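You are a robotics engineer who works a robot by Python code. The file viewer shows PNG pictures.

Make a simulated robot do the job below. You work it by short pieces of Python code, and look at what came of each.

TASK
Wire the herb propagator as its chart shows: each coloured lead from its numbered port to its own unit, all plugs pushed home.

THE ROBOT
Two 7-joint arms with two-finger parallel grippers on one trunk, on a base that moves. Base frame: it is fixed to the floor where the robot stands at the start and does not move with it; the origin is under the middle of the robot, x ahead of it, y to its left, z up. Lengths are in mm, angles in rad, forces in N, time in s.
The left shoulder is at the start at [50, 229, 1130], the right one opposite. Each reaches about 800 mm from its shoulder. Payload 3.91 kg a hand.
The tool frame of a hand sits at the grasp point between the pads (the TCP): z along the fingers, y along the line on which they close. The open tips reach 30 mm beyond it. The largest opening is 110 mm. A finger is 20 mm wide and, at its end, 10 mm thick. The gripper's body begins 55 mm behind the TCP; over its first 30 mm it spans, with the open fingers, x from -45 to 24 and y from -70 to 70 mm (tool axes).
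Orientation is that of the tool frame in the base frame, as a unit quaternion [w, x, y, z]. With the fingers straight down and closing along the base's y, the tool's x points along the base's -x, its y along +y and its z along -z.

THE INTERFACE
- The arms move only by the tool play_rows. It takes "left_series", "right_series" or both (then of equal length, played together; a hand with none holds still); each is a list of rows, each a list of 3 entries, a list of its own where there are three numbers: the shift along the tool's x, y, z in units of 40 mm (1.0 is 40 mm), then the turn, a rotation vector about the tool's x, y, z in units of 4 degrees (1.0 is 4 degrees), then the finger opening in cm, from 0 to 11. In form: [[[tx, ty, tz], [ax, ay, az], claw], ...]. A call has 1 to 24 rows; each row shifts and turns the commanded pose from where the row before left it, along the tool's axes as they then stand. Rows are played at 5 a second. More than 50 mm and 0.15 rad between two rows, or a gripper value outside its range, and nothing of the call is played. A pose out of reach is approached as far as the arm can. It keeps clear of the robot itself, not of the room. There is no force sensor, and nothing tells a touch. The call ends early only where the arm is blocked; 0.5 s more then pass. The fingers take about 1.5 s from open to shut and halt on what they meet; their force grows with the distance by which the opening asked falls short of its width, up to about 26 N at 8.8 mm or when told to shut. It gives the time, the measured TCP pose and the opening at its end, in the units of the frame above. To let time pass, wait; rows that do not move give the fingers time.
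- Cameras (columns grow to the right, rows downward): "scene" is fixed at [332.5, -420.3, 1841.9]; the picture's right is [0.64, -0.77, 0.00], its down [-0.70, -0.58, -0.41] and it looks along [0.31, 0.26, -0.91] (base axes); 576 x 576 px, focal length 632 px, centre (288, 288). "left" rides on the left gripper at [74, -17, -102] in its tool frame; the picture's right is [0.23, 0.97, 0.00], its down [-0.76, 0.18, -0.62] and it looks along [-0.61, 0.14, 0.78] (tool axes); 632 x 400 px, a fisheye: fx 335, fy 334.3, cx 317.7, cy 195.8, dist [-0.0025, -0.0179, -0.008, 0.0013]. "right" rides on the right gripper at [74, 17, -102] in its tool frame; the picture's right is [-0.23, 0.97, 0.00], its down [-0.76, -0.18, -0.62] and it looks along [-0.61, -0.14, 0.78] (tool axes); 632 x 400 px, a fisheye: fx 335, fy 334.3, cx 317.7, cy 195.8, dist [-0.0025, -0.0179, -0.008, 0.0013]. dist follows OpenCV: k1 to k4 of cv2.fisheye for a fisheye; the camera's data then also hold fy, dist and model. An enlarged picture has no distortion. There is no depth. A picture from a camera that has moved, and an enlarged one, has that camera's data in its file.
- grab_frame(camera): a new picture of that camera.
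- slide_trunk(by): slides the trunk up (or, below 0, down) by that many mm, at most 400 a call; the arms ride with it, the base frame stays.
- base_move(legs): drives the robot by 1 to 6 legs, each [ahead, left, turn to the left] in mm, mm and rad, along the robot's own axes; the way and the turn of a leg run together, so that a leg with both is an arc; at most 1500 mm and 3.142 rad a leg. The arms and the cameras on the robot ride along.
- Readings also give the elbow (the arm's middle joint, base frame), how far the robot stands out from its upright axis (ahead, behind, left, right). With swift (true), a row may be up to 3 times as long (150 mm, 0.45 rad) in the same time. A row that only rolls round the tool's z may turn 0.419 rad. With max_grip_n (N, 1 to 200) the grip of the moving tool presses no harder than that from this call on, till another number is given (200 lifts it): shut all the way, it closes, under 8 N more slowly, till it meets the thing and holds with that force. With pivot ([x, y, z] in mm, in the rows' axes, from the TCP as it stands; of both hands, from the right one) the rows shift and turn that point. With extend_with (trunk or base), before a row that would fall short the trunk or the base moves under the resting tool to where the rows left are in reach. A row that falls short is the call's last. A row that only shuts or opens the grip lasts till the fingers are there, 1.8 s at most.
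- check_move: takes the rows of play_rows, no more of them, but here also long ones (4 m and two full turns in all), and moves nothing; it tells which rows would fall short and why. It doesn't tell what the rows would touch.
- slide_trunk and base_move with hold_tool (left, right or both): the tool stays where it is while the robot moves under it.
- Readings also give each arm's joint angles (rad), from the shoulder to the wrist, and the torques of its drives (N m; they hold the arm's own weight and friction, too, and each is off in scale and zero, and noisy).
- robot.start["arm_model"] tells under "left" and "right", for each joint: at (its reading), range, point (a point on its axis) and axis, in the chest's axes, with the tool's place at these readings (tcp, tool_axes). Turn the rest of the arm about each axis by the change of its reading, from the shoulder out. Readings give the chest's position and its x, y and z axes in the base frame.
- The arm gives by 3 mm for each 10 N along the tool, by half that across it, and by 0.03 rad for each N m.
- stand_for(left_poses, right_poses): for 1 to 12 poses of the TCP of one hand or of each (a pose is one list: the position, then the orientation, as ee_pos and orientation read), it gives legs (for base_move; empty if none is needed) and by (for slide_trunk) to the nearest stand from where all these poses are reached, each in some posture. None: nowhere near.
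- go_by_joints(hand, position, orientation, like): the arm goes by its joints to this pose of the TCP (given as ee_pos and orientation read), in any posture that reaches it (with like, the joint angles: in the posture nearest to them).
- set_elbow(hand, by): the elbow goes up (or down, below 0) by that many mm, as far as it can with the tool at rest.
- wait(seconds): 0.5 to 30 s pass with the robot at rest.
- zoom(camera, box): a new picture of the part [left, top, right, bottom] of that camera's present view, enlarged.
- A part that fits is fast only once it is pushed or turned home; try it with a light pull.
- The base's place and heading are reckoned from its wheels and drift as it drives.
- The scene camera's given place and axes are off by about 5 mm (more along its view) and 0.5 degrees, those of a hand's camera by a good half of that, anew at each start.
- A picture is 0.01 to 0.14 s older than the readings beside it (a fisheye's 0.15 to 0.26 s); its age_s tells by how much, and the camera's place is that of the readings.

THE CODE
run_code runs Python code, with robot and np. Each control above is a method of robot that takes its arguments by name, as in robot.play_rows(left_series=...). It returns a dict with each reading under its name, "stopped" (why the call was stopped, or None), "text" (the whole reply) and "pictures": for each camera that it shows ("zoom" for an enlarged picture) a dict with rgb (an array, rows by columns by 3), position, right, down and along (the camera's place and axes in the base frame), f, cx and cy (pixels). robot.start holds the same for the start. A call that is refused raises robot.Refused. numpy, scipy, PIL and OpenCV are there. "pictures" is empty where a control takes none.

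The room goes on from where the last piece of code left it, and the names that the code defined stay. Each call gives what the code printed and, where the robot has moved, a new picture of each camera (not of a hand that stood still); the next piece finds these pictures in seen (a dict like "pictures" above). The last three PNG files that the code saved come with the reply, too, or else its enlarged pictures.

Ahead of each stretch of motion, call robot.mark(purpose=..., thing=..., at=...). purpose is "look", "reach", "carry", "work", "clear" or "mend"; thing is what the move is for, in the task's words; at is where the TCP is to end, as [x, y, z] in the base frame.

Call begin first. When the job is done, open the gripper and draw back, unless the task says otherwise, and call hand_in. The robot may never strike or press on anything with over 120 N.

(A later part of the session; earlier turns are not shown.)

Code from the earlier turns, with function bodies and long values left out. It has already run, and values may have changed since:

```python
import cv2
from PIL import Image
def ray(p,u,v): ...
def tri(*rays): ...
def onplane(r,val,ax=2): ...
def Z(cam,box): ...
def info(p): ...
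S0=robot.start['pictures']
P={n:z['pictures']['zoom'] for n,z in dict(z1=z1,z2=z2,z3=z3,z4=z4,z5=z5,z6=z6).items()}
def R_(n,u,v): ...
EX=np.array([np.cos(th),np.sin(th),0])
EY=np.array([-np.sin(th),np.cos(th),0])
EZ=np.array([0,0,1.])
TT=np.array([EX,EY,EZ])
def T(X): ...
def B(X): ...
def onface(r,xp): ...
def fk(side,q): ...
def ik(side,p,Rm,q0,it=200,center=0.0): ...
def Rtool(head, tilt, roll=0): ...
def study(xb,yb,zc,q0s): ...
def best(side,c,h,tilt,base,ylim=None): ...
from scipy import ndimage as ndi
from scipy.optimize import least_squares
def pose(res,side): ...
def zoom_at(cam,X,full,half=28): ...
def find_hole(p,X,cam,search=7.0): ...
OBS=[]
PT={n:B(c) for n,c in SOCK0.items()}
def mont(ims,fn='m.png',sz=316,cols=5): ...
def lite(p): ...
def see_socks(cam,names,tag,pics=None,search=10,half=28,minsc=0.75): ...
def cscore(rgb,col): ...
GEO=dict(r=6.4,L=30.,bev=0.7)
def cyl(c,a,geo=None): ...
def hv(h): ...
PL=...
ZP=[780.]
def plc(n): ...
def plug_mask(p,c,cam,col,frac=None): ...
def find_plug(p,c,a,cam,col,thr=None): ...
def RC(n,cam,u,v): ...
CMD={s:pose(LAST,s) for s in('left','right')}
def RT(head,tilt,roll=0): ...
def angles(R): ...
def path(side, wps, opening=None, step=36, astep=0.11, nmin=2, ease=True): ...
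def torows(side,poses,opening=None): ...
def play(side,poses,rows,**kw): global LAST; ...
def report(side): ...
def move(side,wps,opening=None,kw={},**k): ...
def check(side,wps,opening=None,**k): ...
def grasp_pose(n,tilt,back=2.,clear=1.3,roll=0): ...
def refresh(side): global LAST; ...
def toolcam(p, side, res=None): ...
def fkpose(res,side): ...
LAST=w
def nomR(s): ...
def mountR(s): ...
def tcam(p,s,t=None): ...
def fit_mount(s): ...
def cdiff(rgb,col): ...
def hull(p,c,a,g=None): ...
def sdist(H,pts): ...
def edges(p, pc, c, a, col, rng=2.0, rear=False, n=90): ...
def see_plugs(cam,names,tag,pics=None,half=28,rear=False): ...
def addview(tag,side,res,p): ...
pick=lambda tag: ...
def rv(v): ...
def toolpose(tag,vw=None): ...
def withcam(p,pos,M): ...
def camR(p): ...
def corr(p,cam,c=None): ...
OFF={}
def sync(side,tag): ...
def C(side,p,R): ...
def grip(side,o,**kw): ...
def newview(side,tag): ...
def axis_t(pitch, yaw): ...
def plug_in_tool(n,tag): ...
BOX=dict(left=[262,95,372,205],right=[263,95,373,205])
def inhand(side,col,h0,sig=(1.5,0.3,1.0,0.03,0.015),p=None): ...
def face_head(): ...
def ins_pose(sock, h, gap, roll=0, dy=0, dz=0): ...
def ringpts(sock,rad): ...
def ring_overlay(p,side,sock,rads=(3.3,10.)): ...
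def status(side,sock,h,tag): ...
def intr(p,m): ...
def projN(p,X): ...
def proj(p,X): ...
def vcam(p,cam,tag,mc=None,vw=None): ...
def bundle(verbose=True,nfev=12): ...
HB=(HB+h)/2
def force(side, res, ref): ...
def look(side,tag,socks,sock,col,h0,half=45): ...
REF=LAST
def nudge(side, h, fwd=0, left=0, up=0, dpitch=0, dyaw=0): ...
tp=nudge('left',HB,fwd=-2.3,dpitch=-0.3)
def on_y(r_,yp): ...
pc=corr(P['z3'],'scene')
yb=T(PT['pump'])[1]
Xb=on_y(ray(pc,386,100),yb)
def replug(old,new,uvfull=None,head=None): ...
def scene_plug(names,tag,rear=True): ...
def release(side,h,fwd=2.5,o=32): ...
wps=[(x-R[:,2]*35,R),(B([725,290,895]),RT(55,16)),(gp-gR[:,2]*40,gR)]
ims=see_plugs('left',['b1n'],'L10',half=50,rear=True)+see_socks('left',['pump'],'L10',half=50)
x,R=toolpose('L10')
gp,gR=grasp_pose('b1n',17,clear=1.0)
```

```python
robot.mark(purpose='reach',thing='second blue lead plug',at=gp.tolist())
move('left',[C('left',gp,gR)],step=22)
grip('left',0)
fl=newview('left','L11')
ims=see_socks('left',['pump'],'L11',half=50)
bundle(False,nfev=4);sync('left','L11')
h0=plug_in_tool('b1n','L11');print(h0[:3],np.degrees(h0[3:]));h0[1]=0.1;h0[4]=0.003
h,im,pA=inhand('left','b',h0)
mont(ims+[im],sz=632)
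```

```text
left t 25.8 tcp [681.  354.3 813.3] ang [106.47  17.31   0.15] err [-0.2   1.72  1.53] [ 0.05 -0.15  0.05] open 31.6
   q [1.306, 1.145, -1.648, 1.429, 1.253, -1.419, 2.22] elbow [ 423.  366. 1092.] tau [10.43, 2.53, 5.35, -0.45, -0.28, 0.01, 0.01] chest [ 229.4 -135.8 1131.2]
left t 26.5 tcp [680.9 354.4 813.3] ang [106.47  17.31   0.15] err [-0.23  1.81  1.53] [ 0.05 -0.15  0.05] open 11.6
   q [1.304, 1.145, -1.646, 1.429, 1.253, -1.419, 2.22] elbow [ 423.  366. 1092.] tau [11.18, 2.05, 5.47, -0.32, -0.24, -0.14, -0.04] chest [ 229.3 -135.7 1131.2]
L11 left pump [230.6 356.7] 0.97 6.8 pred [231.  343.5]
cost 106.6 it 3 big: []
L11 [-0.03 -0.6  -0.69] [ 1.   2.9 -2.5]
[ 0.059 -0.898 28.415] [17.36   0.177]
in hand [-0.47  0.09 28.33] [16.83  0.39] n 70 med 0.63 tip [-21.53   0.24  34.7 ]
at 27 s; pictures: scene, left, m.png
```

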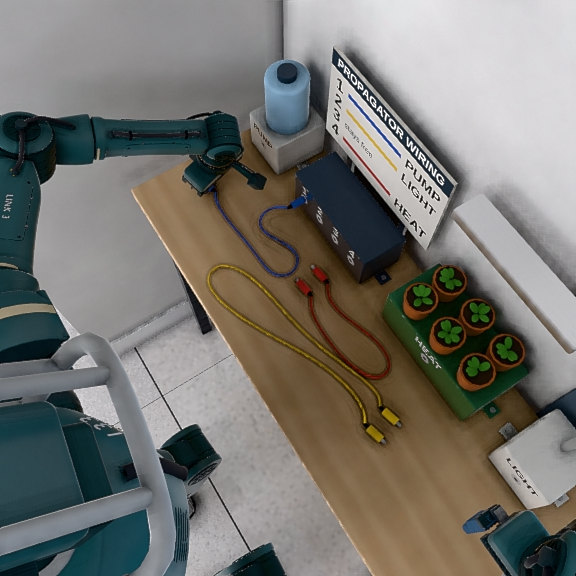

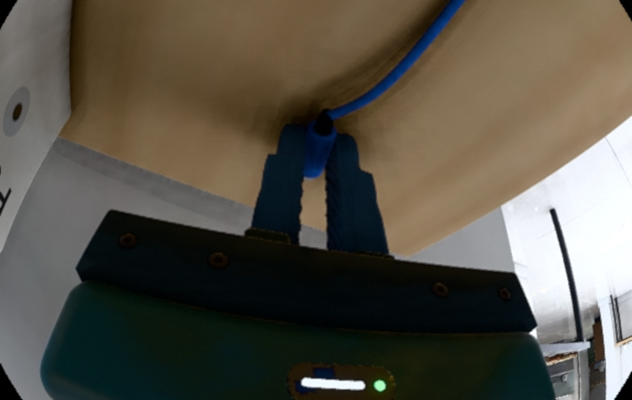

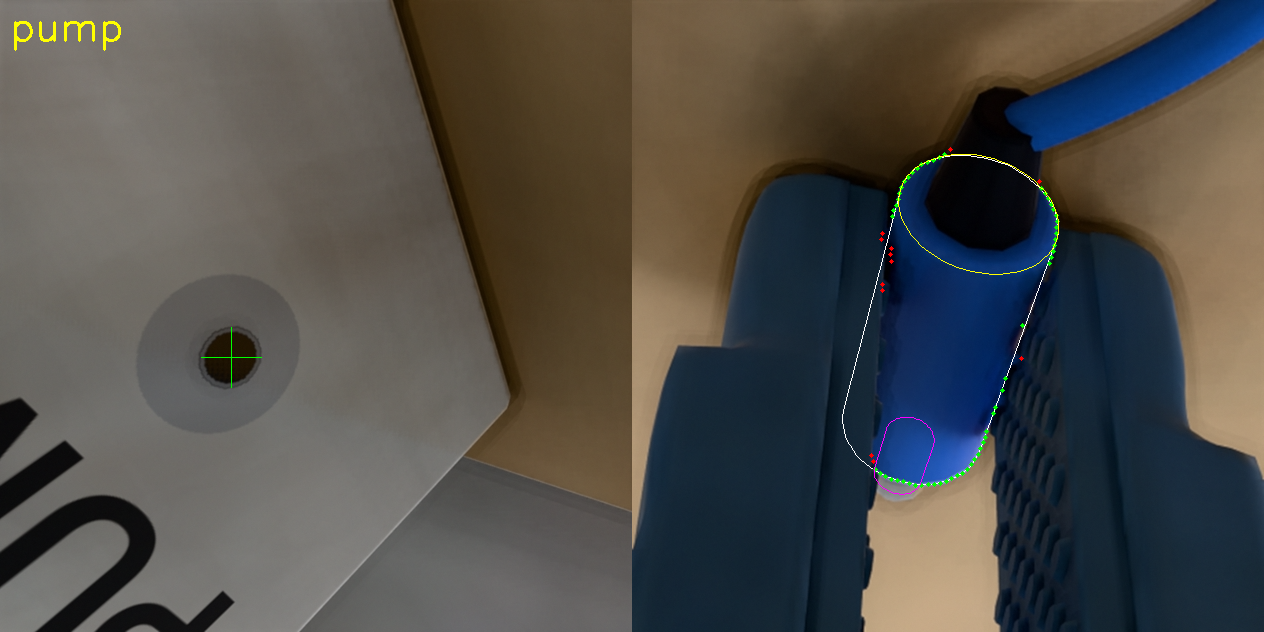

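```python
HB=(h+np.r_[h[:3],np.radians(17.36),0.003])/2
UPB=-0.75
ip,iR=ins_pose('pump',HB,24,dy=-5,dz=UPB)
x,R=toolpose('L11')
wps=[C('left',x+[0,0,30],R),(B([705,350,868]),RT(55,17)),(ip-EX*18+EZ*5,RT(8,17)),(ip,iR)]
robot.mark(purpose='carry',thing='blue lead plug to PUMP',at=ip.tolist())
move('left',wps,step=30)
fl=newview('left','L12')
ims=see_socks('left',['p2','p3','pump'],'L12',half=45,minsc=0.6)
h,im,pB=inhand('left','b',HB)
mont(ims+[im],cols=4,sz=474)
P['h2']=zoom_at('left',PT['pump'],fl,45);Image.fromarray(P['h2']['rgb']).save('h.png')
```

```text
left t 31.0 tcp [761.6 354.7 851.4] ang [-0.62 16.9  -0.03] err [0.4  0.82 0.79] [0.04 0.19 0.16] open 11.9
   q [1.393, 1.178, -1.637, 1.292, 1.532, -1.037, 0.122] elbow [ 415.  369. 1104.] tau [11.11, 1.78, 5.83, -0.11, -0.11, 0.5, -0.02] chest [ 226.8 -136.5 1129.9]
L12 left p2 [285.4 341.3] 0.95 6.7 pred [294.6 344.3]
L12 left pump [310.3 315.7] 0.78 7.4 pred [317.8 316.5]
in hand [-0.72  0.04 28.92] [16.87  0.38] n 64 med 0.4 tip [-21.77   0.19  35.3 ]
at 31 s; pictures: scene, left, m.png, h.png
```

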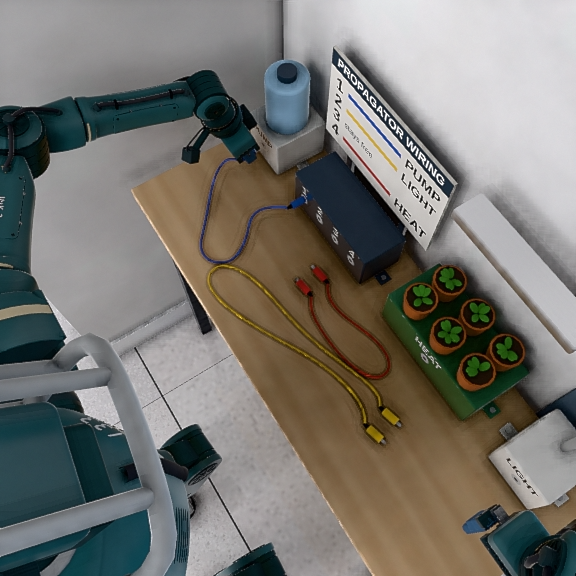

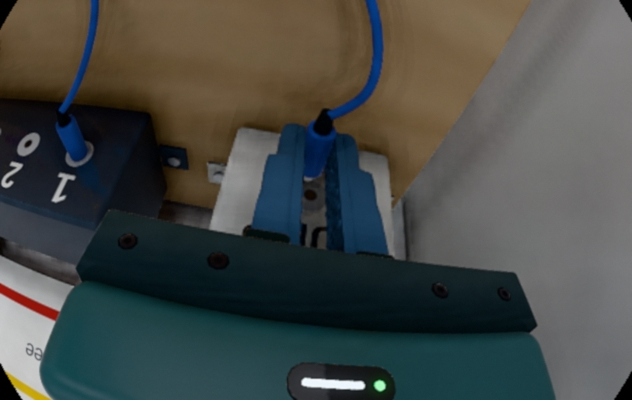

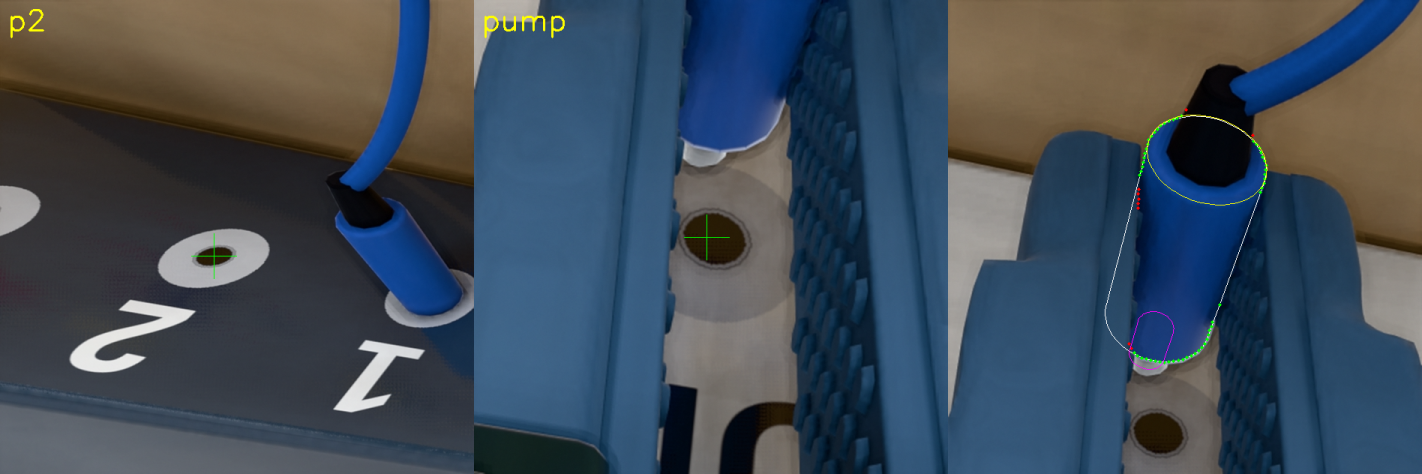

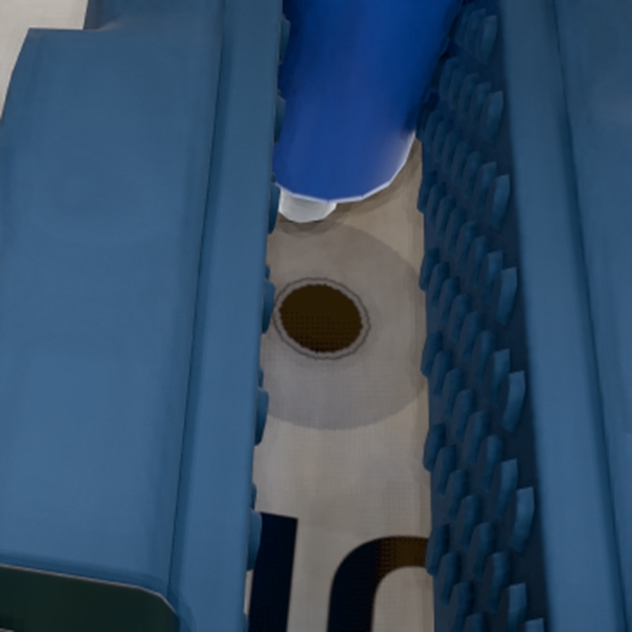

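```python
def rectify(p,pc,X,n=200):
    s=np.arange(-n,n+1)/10.;YY,ZZ=np.meshgrid(s,s);W=X+YY[...,None]*EY+ZZ[...,None]*EZ
    uv=projN(pc,W.reshape(-1,3)).reshape(2*n+1,2*n+1,2).astype(np.float32)
    return cv2.remap(p['rgb'].astype(np.float32),uv[...,0],uv[...,1],cv2.INTER_LINEAR,borderMode=cv2.BORDER_REPLICATE)
def rim_fit(p,side,sock,search=3.0,rad=3.3):
    pc=corr(p,side);X=PT[sock];im=cv2.GaussianBlur(rectify(p,pc,X),(0,0),1.0);Bc=im[...,2];grey=(im.max(2)-im.min(2))<0.33*im.max(2)
    dark=(Bc<0.62*im[...,0]+3)&(im.max(2)<90)&(im[...,0]<2.6*im[...,1]+8)
    ring=grey&(Bc>45);t=np.linspace(0,2*np.pi,72,endpoint=False);d=np.c_[np.cos(t),np.sin(t)];best=(-1,None)
    for dy in np.arange(-search,search+.01,.2):
        for dz in np.arange(-search,search+.01,.2):
            c=200+10*np.array([dy,dz]);a=(c+d*(rad-.35)*10).round().astype(int);b=(c+d*(rad+.35)*10).round().astype(int)
            sc=(dark[a[:,1],a[:,0]]&ring[b[:,1],b[:,0]]).sum()
            if sc>best[0]:best=(sc,c)
    c=best[1];k=np.arange(rad-.8,rad+.6,.05)
    for it in range(2):
        E=[]
        for dd in d:
            Q=c+np.outer(k*10,dd);v=ndi.map_coordinates(Bc,Q.T[::-1],order=1);i0=Q[0].round().astype(int);i1=Q[-1].round().astype(int)
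            if not(dark[i0[1],i0[0]] and ring[i1[1],i1[0]]):continue
            j=np.argmax(v>(v[0]+v[-8:].max())/2);E.append(Q[j]-dd*0.25)
        E=np.array(E)
        if len(E)<8:return None
        free=len(E)>45
        s=least_squares(lambda x:np.r_[np.linalg.norm(E-x[:2],axis=1)-x[2],(x[2]-rad*10)*(0.05 if free else 5)],np.r_[c,rad*10],loss='cauchy',f_scale=1).x;c=s[:2]
    print(sock,'rim n',len(E),'shift',((c-200)/10).round(2),'r',round(s[2]/10,2))
    return proj(pc,X+(c[0]-200)/10*EY+(c[1]-200)/10*EZ),len(E)
def see_rim(side,sock,tag,fl,p=None,search=3.0):
    p=p or zoom_at(side,PT[sock],fl,45);f=rim_fit(p,side,sock,search)
    OBS[:]=[o for o in OBS if not(o['tag']==tag and o['name']==sock)]
    if f:OBS.append(dict(tag=tag,cam=side,name=sock,p=lite(p),uv=f[0],sig=1 if f[1]>40 else 2.5))
    return p
see_rim('left','pump','L12',fl,P['h2'])
bundle(False,nfev=5);sync('left','L12')
HB=np.r_[h[:3],(h[3:]+HB[3:])/2]
status('left','pump',HB,'L12')
ip,iR=ins_pose('pump',HB,11,dz=UPB)
robot.mark(purpose='carry',thing='blue lead plug to PUMP',at=ip.tolist())
move('left',[C('left',ip,iR)],step=8,ease=False)
def look(side,tag,socks,sock,col,h0,half=45,rim=True):
    fl=newview(side,tag);see_socks(side,socks,tag,half=half)
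    z=see_rim(side,sock,tag,fl) if rim else zoom_at(side,PT[sock],fl,45)
    bundle(False,nfev=5);sync(side,tag)
    h,im,p=inhand(side,col,h0);st=status(side,sock,h,tag);P['last']=z
    mont([im,ring_overlay(z,side,sock,(3.3,10.2))],sz=632);return h,st
h,st=look('left','L13',['p2'],'pump','b',HB)
```

```text
pump rim n 72 shift [0.22 0.08] r 3.29
cost 107.6 it 4 big: []
L12 [ 0.5  -0.4  -0.49] [ 1.  -0.1  4.1]
shoulder gap 22.54  side -4.78 up -0.69 | pin tip side -4.71 up -0.69 | yaw 0.43 pitch 0.00
left t 31.7 tcp [772.1 359.4 849.2] ang [-1.2  16.91  0.06] err [-0.62  0.65 -1.35] [0.12 0.16 0.01] open 11.9
   q [1.388, 1.141, -1.627, 1.218, 1.555, -1.04, 0.072] elbow [ 425.  366. 1102.] tau [12.57, 1.59, 5.7, -0.39, -0.13, 0.45, 0.13] chest [ 226.7 -136.4 1129.9]
L13 left p2 [228.6 335.3] 0.94 6.6 pred [229.5 337.9]
pump rim n 19 shift [-0.51 -0.24] r 3.3
cost 107.8 it 4 big: []
L13 [0.1  0.38 0.24] [-1.1  0.1  0.5]
in hand [-0.83  0.06 29.14] [16.76  0.32] n 66 med 0.63 tip [-21.89   0.18  35.48]
shoulder gap 12.20  side 0.22 up -1.74 | pin tip side 0.17 up -1.72 | yaw -0.35 pitch 0.17
at 32 s; pictures: scene, left, m.png
```

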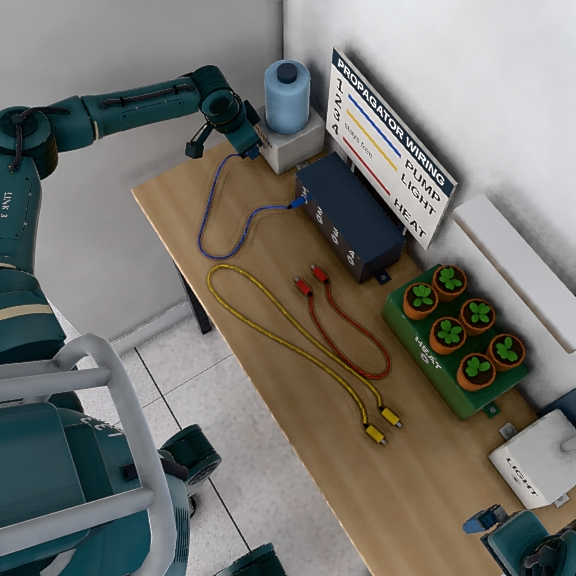

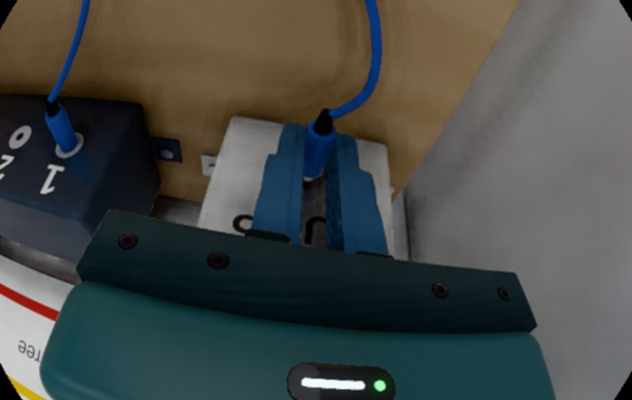

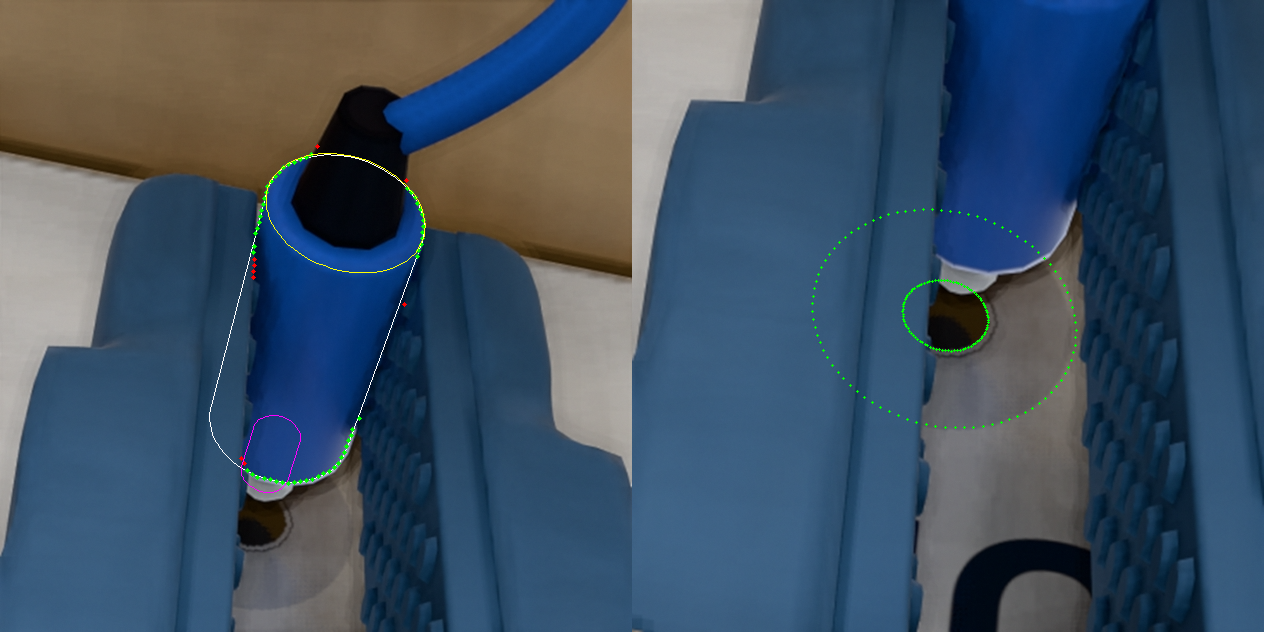

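```python
def press(side,h,st,up0,deep=8.0):
    # from the mouth to home in one stroke; the wrist's give is made up for near the end
    keep=CMD[side];poses=[]
    def add(**k):
        CMD[side]=nudge(side,h,**k);poses.append(CMD[side])
    g=st[0];f0=max(0.3,g-10.3)
    add(fwd=f0,left=-st[1],up=up0-st[2]);g-=f0
    for _ in range(3):add(fwd=(g+2)/3,dpitch=0.15)
    for _ in range(2):add(fwd=(deep-2)/2,up=0.15,dpitch=0.45)
    CMD[side]=keep;return play(side,poses,torows(side,poses))
def pull(side,h,back=10.5):
    return move(side,[nudge(side,h,fwd=-back,up=-0.3,dpitch=-1.7)],step=4,ease=False)
REF=LAST;HB=h.copy()
robot.mark(purpose='work',thing='blue lead plug into PUMP',at=ins_pose('pump',HB,0)[0].tolist())
press('left',HB,st,-0.95)
print('force',force('left',LAST,REF))
h,st=look('left','L14',['p2'],'pump','b',HB,rim=False)
```

```text
left t 33.2 tcp [784.9 358.4 850.4] ang [-1.21 17.26  0.01] err [-7.44  0.03 -0.7 ] [0.38 1.12 0.01] open 11.8
   q [1.382, 1.093, -1.613, 1.145, 1.567, -1.045, 0.04] elbow [ 440.  362. 1098.] tau [15.96, -0.69, 8.29, -1.88, -0.69, 3.6, 0.0] chest [ 226.1 -137.  1128.6]
force [16.1  2.7 -3.1]
L14 left p2 [195.7 330.9] 0.93 6.6 pred [195.2 334.3]
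cost 107.9 it 4 big: []
L14 [ 0.14 -0.05  0.19] [-1.3  0.1  1. ]
in hand [-0.85  0.06 29.17] [16.74  0.11] n 56 med 0.46 tip [-21.92   0.11  35.51]
shoulder gap -0.90  side -1.03 up -1.31 | pin tip side -1.11 up -1.21 | yaw -0.53 pitch 0.61
at 33 s; pictures: scene, left, m.png
```

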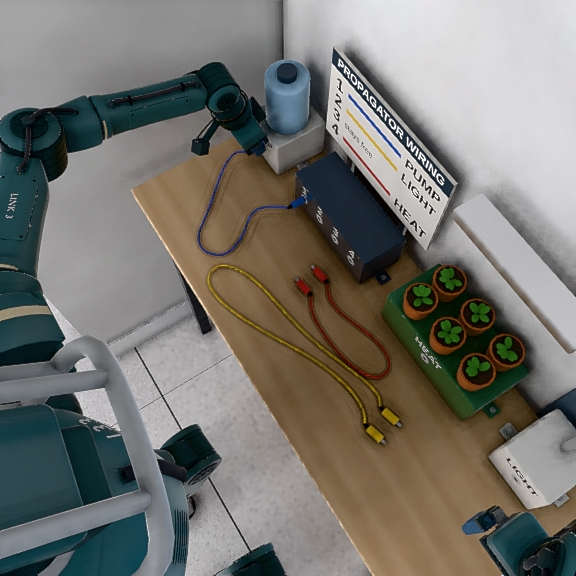

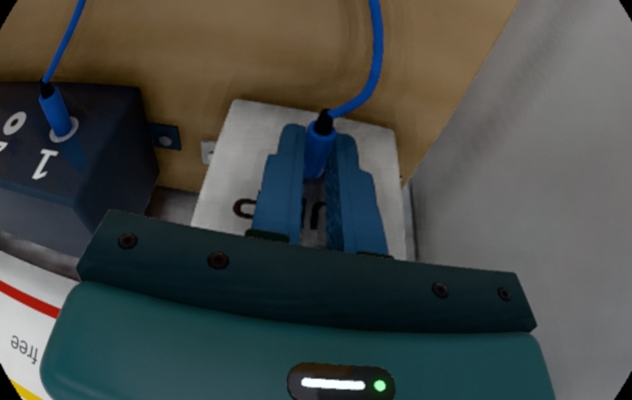

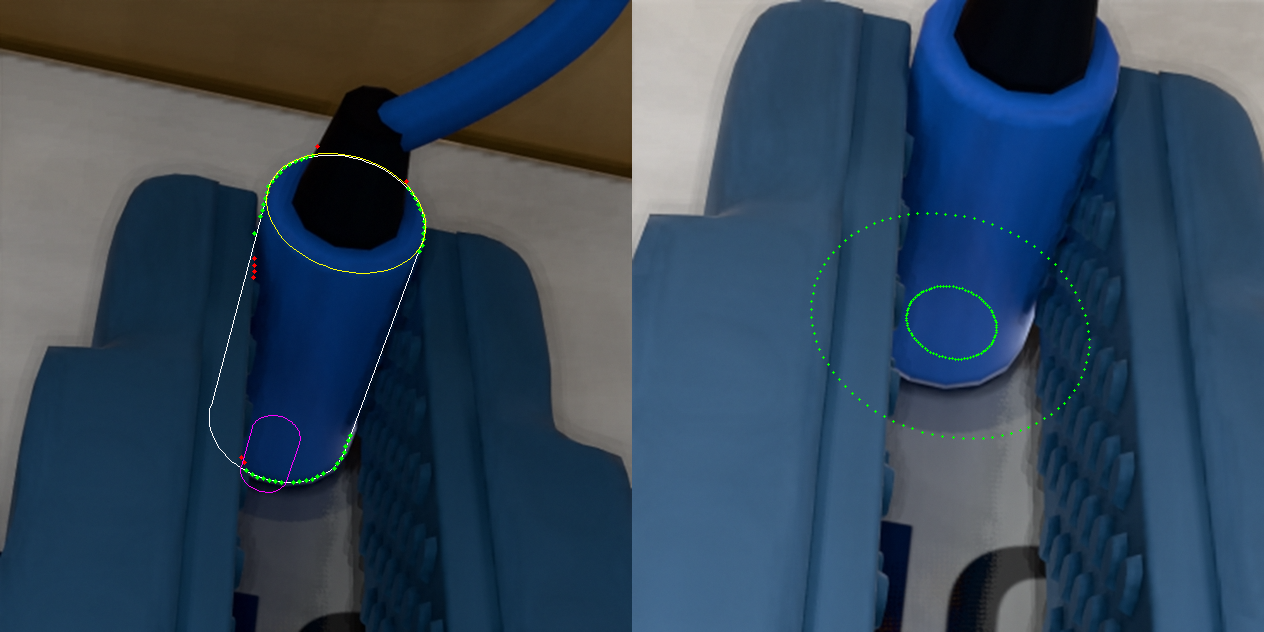

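```python
zA=Z('left',BOX['left'])
robot.mark(purpose='work',thing='blue lead plug in PUMP, light pull',at=ins_pose('pump',HB,0)[0].tolist())
pull('left',HB)
print('force',force('left',LAST,REF))
zB=Z('left',BOX['left']);zS=zoom_at('scene',PT['pump']-EX*12,S0['scene'],25)
mont([zA['rgb'],zB['rgb'],zS['rgb']],sz=600)
```

```text
left t 34.3 tcp [784.9 358.4 850.5] ang [-1.23 17.17 -0.13] err [ 2.25 -0.05 -0.99] [-0.25 -0.36 -0.01] open 11.8
   q [1.382, 1.101, -1.607, 1.157, 1.564, -1.051, 0.045] elbow [ 435.  359. 1094.] tau [10.96, 3.16, 4.76, -0.01, 0.07, -0.6, 0.03] chest [ 228.1 -136.9 1130.4]
force [-5.4 -0.7  0.7]
at 34 s; pictures: scene, m.png
```

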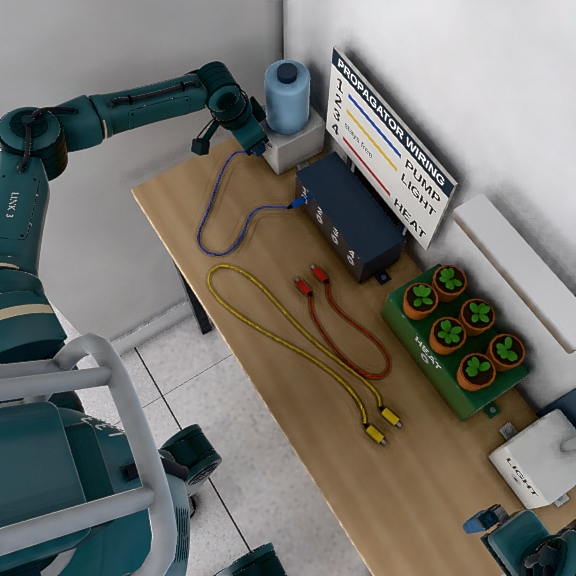

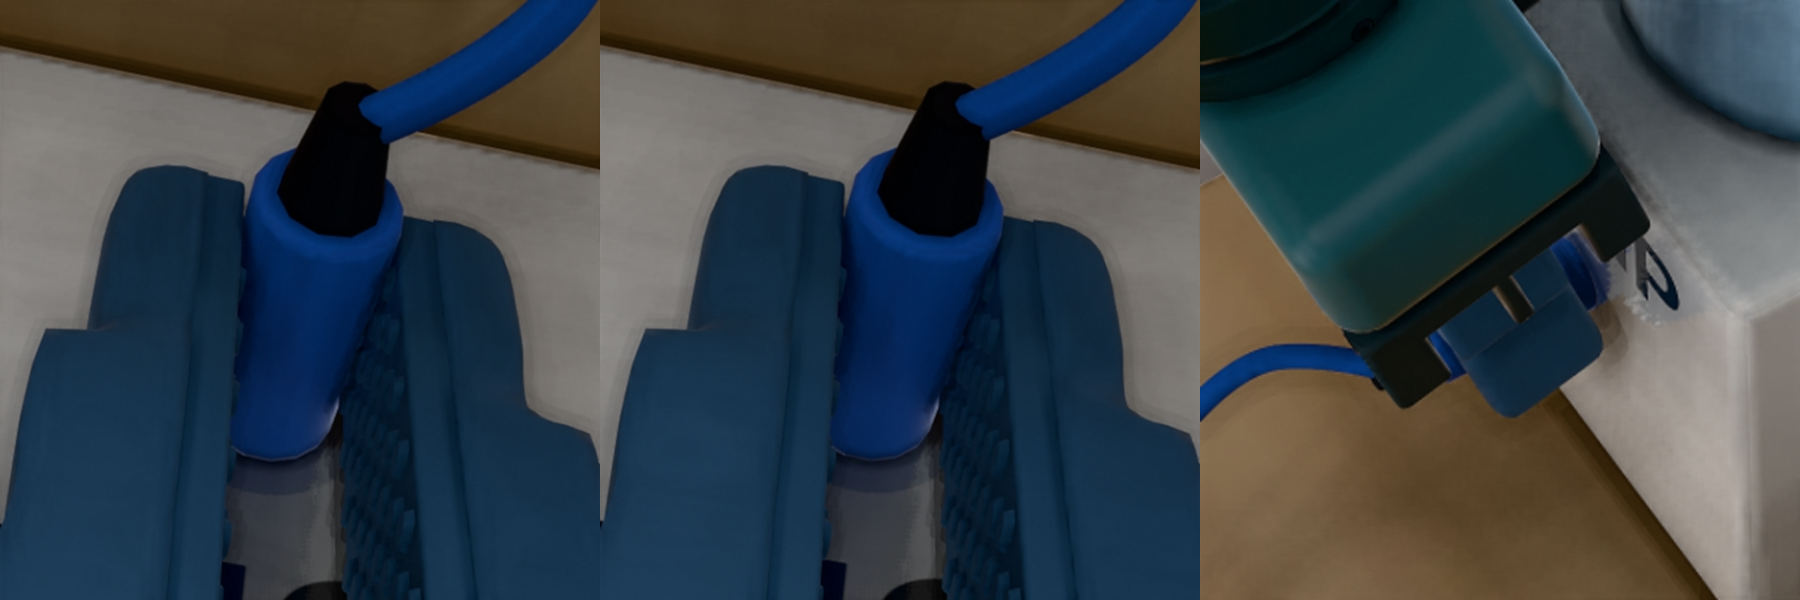

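```python
tc=vcam(fl,'left',None)
for uv in((109,211),(516,273),(78,274),(537,325)):
    r_=ray(tc,*uv);print(uv,'z=-55',onplane(r_,-55).round(1),'x=24',onplane(r_,24,0).round(1))
x,R=toolpose('L0');pc=vcam(P['g1'],'scene',None)
def tray(u,v):
    o,d=ray(pc,u,v);return R.T@(o-x),R.T@d
for n,uv in dict(box_top=(398,268),box_bot=(398,311),box_far=(367,227)).items():print(n,onplane(tray(*uv),-45,0).round(1))
for n,uv in dict(rail_bot=(409,429),rail_top=(410,407),body=(406,378)).items():print(n,onplane(tray(*uv),-24,0).round(1))
for n,uv in dict(rail_bot=(303,489),rail_top=(301,470)).items():print(n,onplane(tray(*uv),24,0).round(1))
pc2=vcam(P['z2'],'scene',None)
for n,uv in dict(tl=(92,118),tr=(343,447),br=(326,518)).items():print('hub',n,T(onface(ray(pc2,*uv),806)).round(1))
pz=vcam(P['z4'],'scene',None);pp=vcam(P['pot2'],'right','R0')
X,e=tri(ray(pz,297,223),ray(pp,227,365));print('rim centre',T(X),e,'front',T(onplane(ray(pz,257,256),X[2])))
for a,b in(((322,212),(254,371)),((292,196),(248,347)),((281,226),(220,358))):
    X,e=tri(ray(pz,*a),ray(pp,*b));print('leaf',T(X),e)
zG=Z('scene',[170,50,290,170]);Image.fromarray(zG['rgb']).save('h.png')
```

```text
(109, 211) z=-55 [ 22.2 -55.5 -55. ] x=24 [ 24.  -54.2 -56.7]
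(516, 273) z=-55 [ 22.9  55.1 -55. ] x=24 [ 24.   53.7 -56. ]
(78, 274) z=-55 [-11.5 -76.6 -55. ] x=24 [ 24.  -53.1 -75.4]
(537, 325) z=-55 [ -7.8  94.9 -55. ] x=24 [ 24.   53.5 -74.1]
box_top [-45.  -14.1 -91.1]
box_bot [-45.  -13.8 -52.3]
box_far [-45.    6.8 -88.6]
rail_bot [-24.  -54.1 -46.9]
rail_top [-24.  -54.8 -70.9]
body [-24.  -52.2 -93.3]
rail_bot [ 24.  -59.4 -67.5]
rail_top [ 24.  -60.  -89.4]
hub tl [806.  243.2 873.5]
hub tr [806.   28.2 868.7]
hub br [806.   27.2 788.5]
rim centre [ 828.177 -152.197  910.433] [0.7, 0.7] front [ 799.443 -154.663  910.433]
leaf [ 830.015 -153.042  924.027] [6.6, 6.6]
leaf [ 836.822 -134.738  896.252] [4.2, 4.2]
leaf [ 826.058 -149.562  903.449] [3.8, 3.8]
at 34 s; pictures: h.png
```

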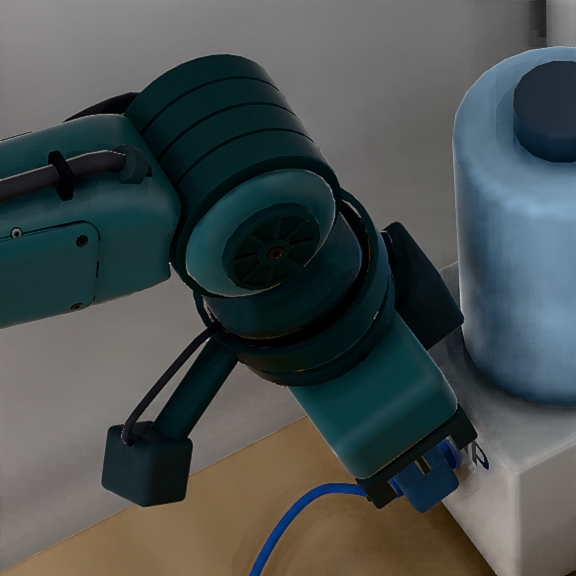

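```python
x,R=toolpose('L14');pc=vcam(zG,'scene',None)
for n,uv in dict(box_bot=(463,324),box_top=(402,222)).items():print(n,onplane(tray(*uv),-14,1).round(1),onplane(tray(*uv),-45,0).round(1))
def boxpts(x0,x1,y0,y1,z0,z1,d=3):
    g=np.stack(np.meshgrid(*[np.linspace(a,b,int(abs(b-a)/d)+2) for a,b in((x0,x1),(y0,y1),(z0,z1))]),-1).reshape(-1,3)
    return g[(np.isclose(g,[x0,y0,z0])|np.isclose(g,[x1,y1,z1])).any(1)]
def hand_pts(side):
    sy=-17 if side=='left' else 17
    return dict(rail=boxpts(-23.5,23.5,-55.5,55.5,-110,-55),box=boxpts(-45,-23,-15,15,-110,-55),cam=boxpts(60,112,sy-26,sy+26,-135,-85))
def clearance(side,p,R):
    out={}
    for k,Q in hand_pts(side).items():
        W=(p+Q@R.T)@TT.T
        def bd(lo,hi):return np.linalg.norm(np.maximum(np.maximum(lo-W,W-hi),0),axis=1).min()
        def cd(c,r_,z0,z1):return np.hypot(np.maximum(np.hypot(W[:,0]-c[0],W[:,1]-c[1])-r_,0),np.maximum(np.maximum(z0-W[:,2],W[:,2]-z1),0)).min()
        ds=dict(hub=bd([805,27,770],[895,250,872]),heat=bd([802.5,-267,770],[920,-37,872]),light=bd([801,-432,770],[915,-332,875]),pump=bd([807.5,308,770],[918,408,878]),bottle=cd((863.5,358.7),40,870,990),
            pots=min(cd((828+0.008*dy,-152+dy),29,860,911) for dy in(-72,0,72)),leaves=cd((828,-152),23,900,935))
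        m=min(ds,key=ds.get);out[k]=(m,round(float(ds[m]),1))
    return out
def grasp2(n,tilt,head=None,roll=0,shift=0,clear=1.0,back=2.):
    c,a=plc(n);hd=np.degrees(PL[n][2])+18 if head is None else head;R=RT(hd,tilt,roll);t=np.radians(tilt)
    h=10*np.sin(t)+30*np.cos(t)-(GEO['r']-clear);l=np.cross(EZ,hv(np.radians(hd-18)))
    return c-a*back+l*shift-R@np.array([0,0,h/np.cos(t)]),R
gp,gR=grasp2('r2',18,92,-5,5,1.9);print(T(gp),clearance('left',gp,gR))
ip,iR=ins_pose('heat',np.r_[-1.5,0,29,np.radians(18),0],-1.3);print(clearance('left',ip,iR))
robot.mark(purpose='clear',thing='blue lead plug in PUMP',at=CMD['left'][0].tolist())
release('left',HB,fwd=2,o=30)
x,R=CMD['left']
robot.mark(purpose='reach',thing='red lead plug',at=gp.tolist())
wps=[(x-R[:,2]*35,R),(B([745,215,905]),RT(42,17,-2)),(gp-gR[:,2]*42,gR)]
check('left',wps+[(gp,gR)])
move('left',wps)
fl=newview('left','L15')
ims=see_plugs('left',['r1','r2'],'L15',half=50,rear=True)+see_socks('left',['p2','p3','p4'],'L15',half=50)
bundle(False);sync('left','L15')
P['c2']=zoom_at('scene',PT['pump']-EX*15,S0['scene'],30)
mont(ims+[P['c2']['rgb']],sz=400,cols=3)
x,R=toolpose('L15');gp,gR=grasp2('r2',18,92,-5,5,1.9);print(T(gp),angles(gR),R.T@(gp-x))
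```

```text
box_bot [-43.6 -14.  -59.4] [-45.   -1.1 -39.8]
box_top [ -43.   -14.  -132.7] [ -45.     5.4 -105.4]
[749.01   72.944 812.841] {'rail': ('hub', 3.3), 'box': ('hub', 46.4), 'cam': ('heat', 10.1)}
{'rail': ('pots', 13.2), 'box': ('leaves', 0.0), 'cam': ('pots', 101.9)}
left t 34.9 tcp [784.7 360.  851. ] ang [-1.06 16.65  0.11] err [ 0.04  1.58 -0.49] [0.15 0.05 0.15] open 29.8
   q [1.384, 1.098, -1.609, 1.157, 1.559, -1.058, 0.051] elbow [ 437.  360. 1100.] tau [12.78, 1.18, 5.5, -0.82, 0.03, 0.31, -0.03] chest [ 227.6 -137.  1130.4]
19 every row is in reach
left t 38.9 tcp [746.6  60.8 852.9] ang [92.26 17.92 -4.79] err [0.58 0.92 0.27] [-0.02  0.22  0.25] open 29.8
   q [1.403, 0.546, -1.63, 1.499, 1.204, -1.641, 2.608] elbow [ 550.  234. 1084.] tau [14.54, 0.37, 5.91, 0.48, -0.27, 0.0, -0.06] chest [ 228.8 -136.5 1130.2]
L15 r1 [715.2  79.2 785.8] 96.3 63
L15 r2 [754.2  83.4 785.8] 96.4 79
L15 left p2 [363.2 314.3] 0.79 6.9 pred [345.8 313.7]
L15 left p3 [362.7 330.7] 0.88 7.0 pred [342.4 327.9]
L15 left p4 [376.9 354.6] 0.87 7.0 pred [353.7 349.2]
cost 112.6 it 7 big: []
L15 [ 1.48 -0.5   0.56] [ 2.1  1.  -1.1]
[748.782  72.942 812.93 ] [92. 18. -5.] [ 0.56   1.592 42.714]
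at 39 s; pictures: scene, left, m.png
```

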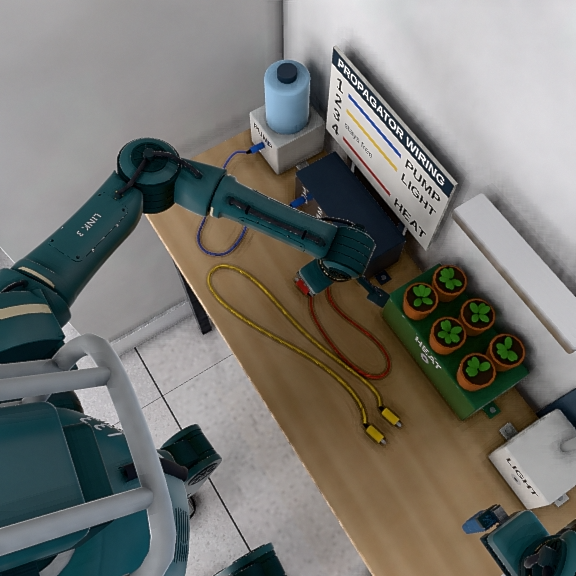

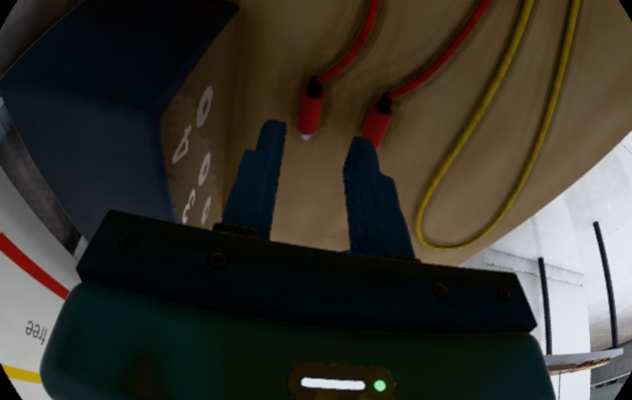

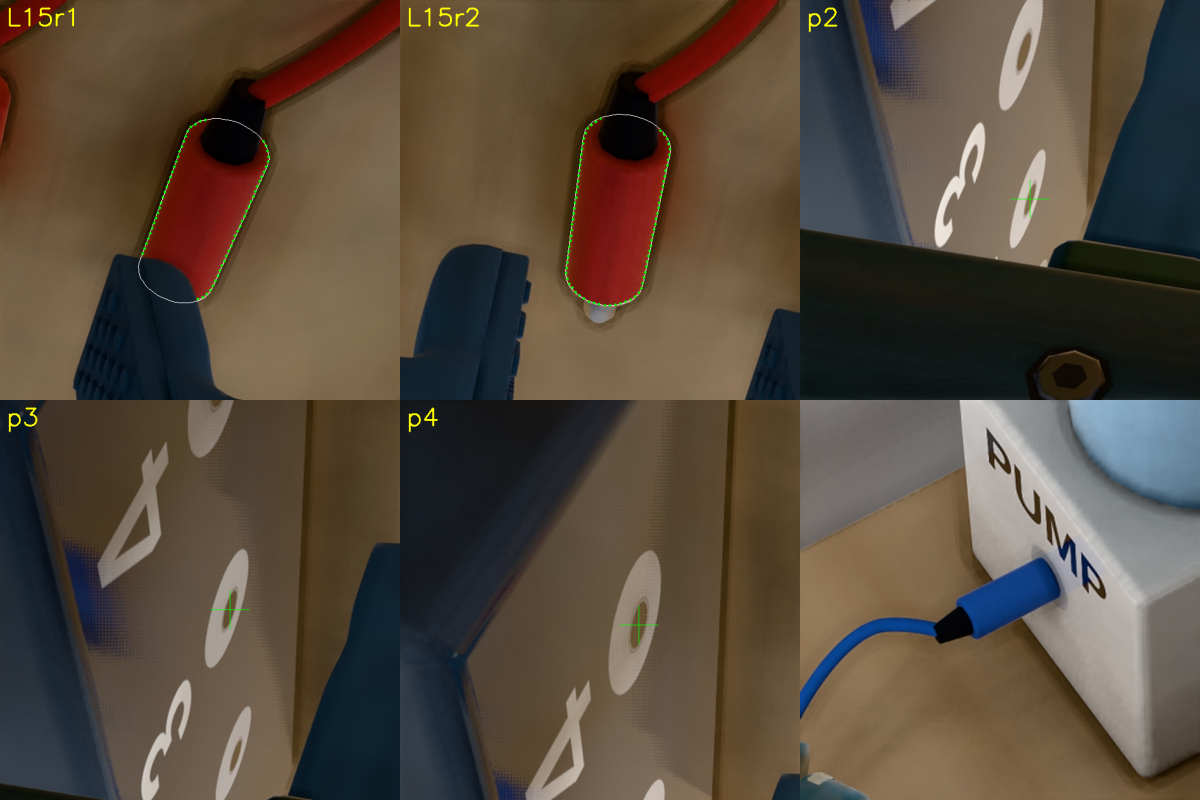

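```python
gp,gR=grasp2('r2',18,91.5,-6,5,2.0);print(clearance('left',gp,gR))
robot.mark(purpose='reach',thing='red lead plug',at=gp.tolist())
move('left',[C('left',gp,gR)],step=18)
zA=Z('left',BOX['left'])
g2=C('left',gp-EZ*0.7,gR);rows=torows('left',[g2,g2],0);rows[0][2]=2.0;rows[1][2]=0
play('left',[g2],rows)
fl=newview('left','L16')
ims=see_socks('left',['p3','p4'],'L16',half=50)
bundle(False,nfev=4);sync('left','L16')
h0=plug_in_tool('r2','L16');print(h0[:3],np.degrees(h0[3:]));h0[1]=0.1;h0[4]=0.003;h0[2]-=0.5
h,im,pA=inhand('left','r',h0)
mont([zA['rgb'],im],sz=632)
```

```text
{'rail': ('hub', 5.3), 'box': ('hub', 48.2), 'cam': ('heat', 12.9)}
left t 40.0 tcp [746.8  73.  813.3] ang [91.11 17.81 -6.22] err [0.13 0.43 1.4 ] [-0.12  0.16 -0.14] open 29.5
   q [1.333, 0.567, -1.655, 1.487, 1.126, -1.55, 2.595] elbow [ 543.  240. 1066.] tau [14.37, 0.08, 5.49, 0.13, -0.25, 0.04, -0.05] chest [ 228.8 -136.6 1130.2]
left t 41.0 tcp [746.8  72.5 812.8] ang [91.11 17.81 -6.22] err [ 0.18 -0.08  1.6 ] [-0.12  0.16 -0.14] open 11.4
   q [1.33, 0.567, -1.655, 1.485, 1.124, -1.548, 2.595] elbow [ 543.  240. 1066.] tau [13.67, 0.05, 5.28, 0.31, -0.28, 0.06, 0.02] chest [ 228.7 -136.6 1130.2]
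L16 left p3 [346.4 331.1] 0.26 8.9 pred [347.2 309.3]
L16 left p4 [365.1 338.3] 0.89 6.7 pred [357.6 338. ]
cost 112.8 it 3 big: []
L16 [ 0.34 -0.16  0.18] [-0.1 -0.2  0. ]
[-2.709 -5.619 30.555] [17.237  5.087]
in hand [-2.78  0.07 30.14] [17.63  0.25] n 70 med 0.65 tip [-23.74   0.16  36.81]
at 41 s; pictures: scene, left, m.png
```

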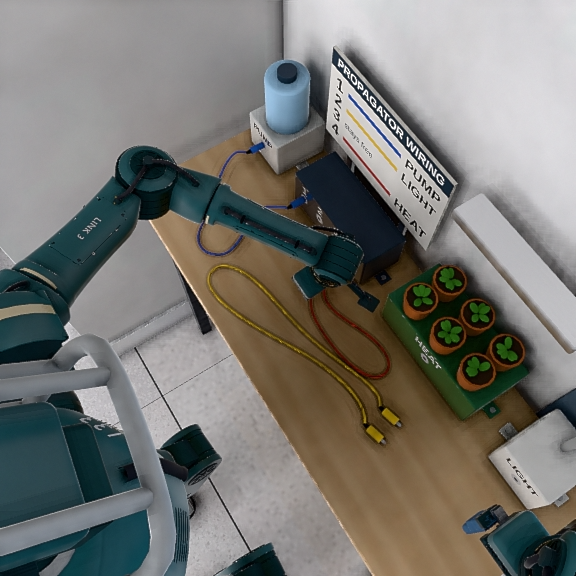

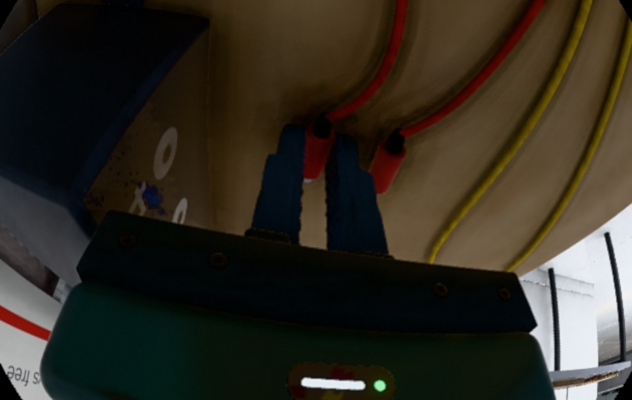

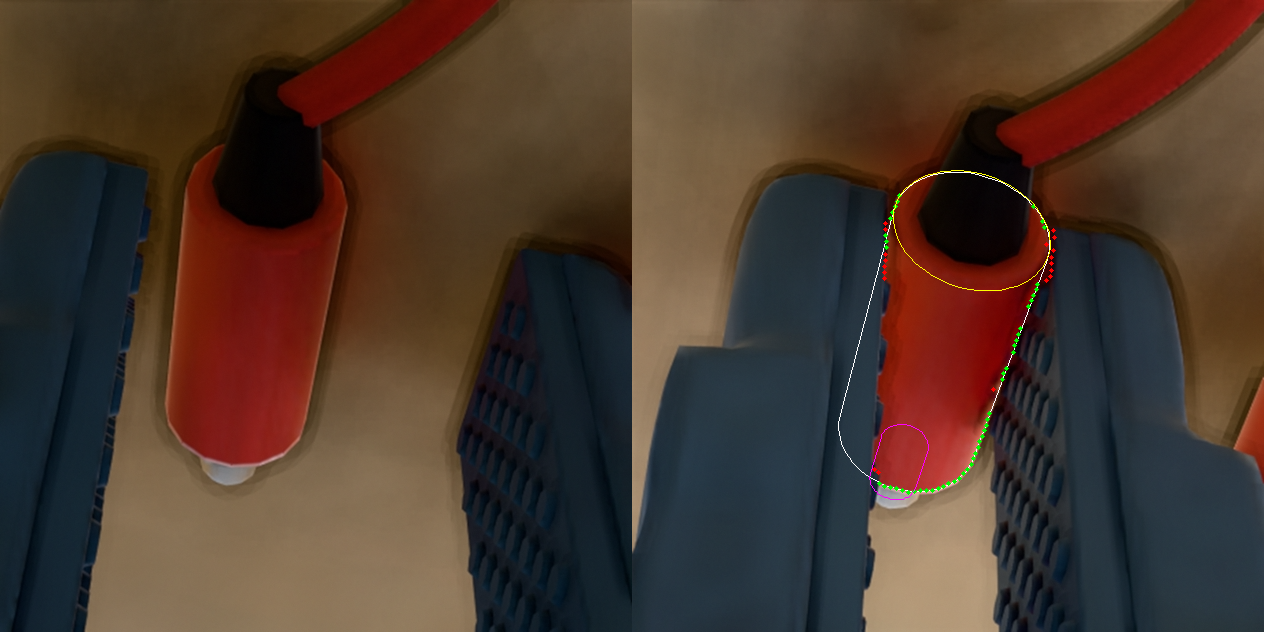

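```python
HB=h.copy()
def path_clear(side,wps,**k):
    poses,rows=path(side,wps,**k);best={}
    for p,R in poses:
        for n,(m,d) in clearance(side,p,R).items():
            if n not in best or d<best[n][1]:best[n]=(m,d)
    print(best)
ROLL=-18
print(clearance('left',*ins_pose('heat',HB,-1.3,roll=ROLL)))
ip,iR=ins_pose('heat',HB,24,roll=ROLL,dy=-5,dz=UPB)
x,R=CMD['left']
wps=[(x-R[:,2]*32,R),(B([730,-40,862]),RT(50,18,-10)),(ip-EX*16+EY*14+EZ*5,RT(8,18,-17)),(ip,iR)]
path_clear('left',wps);check('left',wps+[ins_pose('heat',HB,-8,roll=ROLL)])
```

```text
{'rail': ('pots', 14.3), 'box': ('leaves', 4.5), 'cam': ('pots', 103.7)}
{'rail': ('hub', 17.0), 'box': ('pots', 21.5), 'cam': ('pots', 16.9)}
18 every row is in reach
at 41 s; pictures: scene
```

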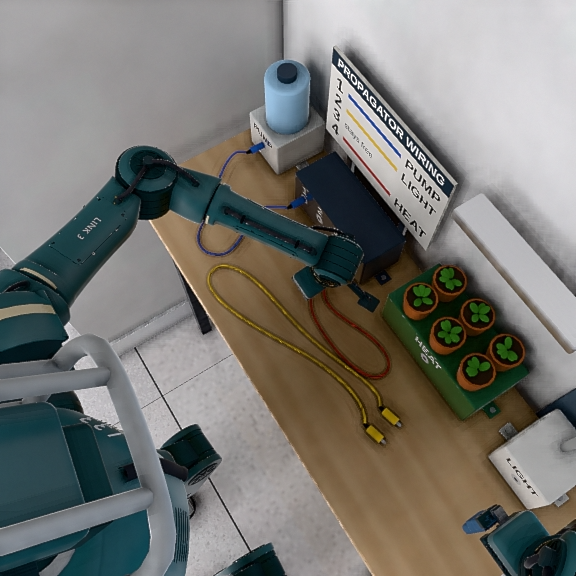

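```python
robot.mark(purpose='carry',thing='red lead plug to HEAT',at=ip.tolist())
move('left',wps,step=28)
fl=newview('left','L17')
ims=see_socks('left',['p4','p3','light'],'L17',half=40)
z=see_rim('left','heat','L17',fl,search=4)
bundle(False,nfev=5);sync('left','L17')
h,im,pB=inhand('left','r',HB);status('left','heat',h,'L17')
mont(ims+[im,ring_overlay(z,'left','heat',(3.3,10.2))],cols=3,sz=500)
```

```text
left t 44.9 tcp [ 753.5 -146.5  851.6] ang [ -0.8   17.5  -17.99] err [0.13 1.01 1.31] [ 0.05  0.12 -0.06] open 11.4
   q [1.408, 0.351, -1.686, 1.532, 1.218, -1.004, 1.319] elbow [ 572.  177. 1080.] tau [14.32, -0.78, 6.14, 0.79, -0.28, 0.62, 0.03] chest [ 226.9 -136.3 1128.9]
L17 left p4 [228.9 254.1] 0.23 9.0 pred [237.9 267.4]
L17 left p3 [344.4 108.6] 0.3 7.1 pred [338.9  94.7]
L17 left light [372.7 344.5] 0.81 7.0 pred [398.9 368.6]
heat rim n 32 shift [-3.44  0.94] r 3.29
cost 123.9 it 4 big: []
L17 [ 1.05  1.86 -1.08] [-3.6  2.7 15.8]
in hand [-2.9   0.12 30.45] [17.13  0.66] n 86 med 0.91 tip [-23.93   0.37  36.93]
shoulder gap 23.16  side -1.33 up -1.13 | pin tip side -1.09 up -1.12 | yaw 1.48 pitch 0.07
at 45 s; pictures: scene, left, m.png
```

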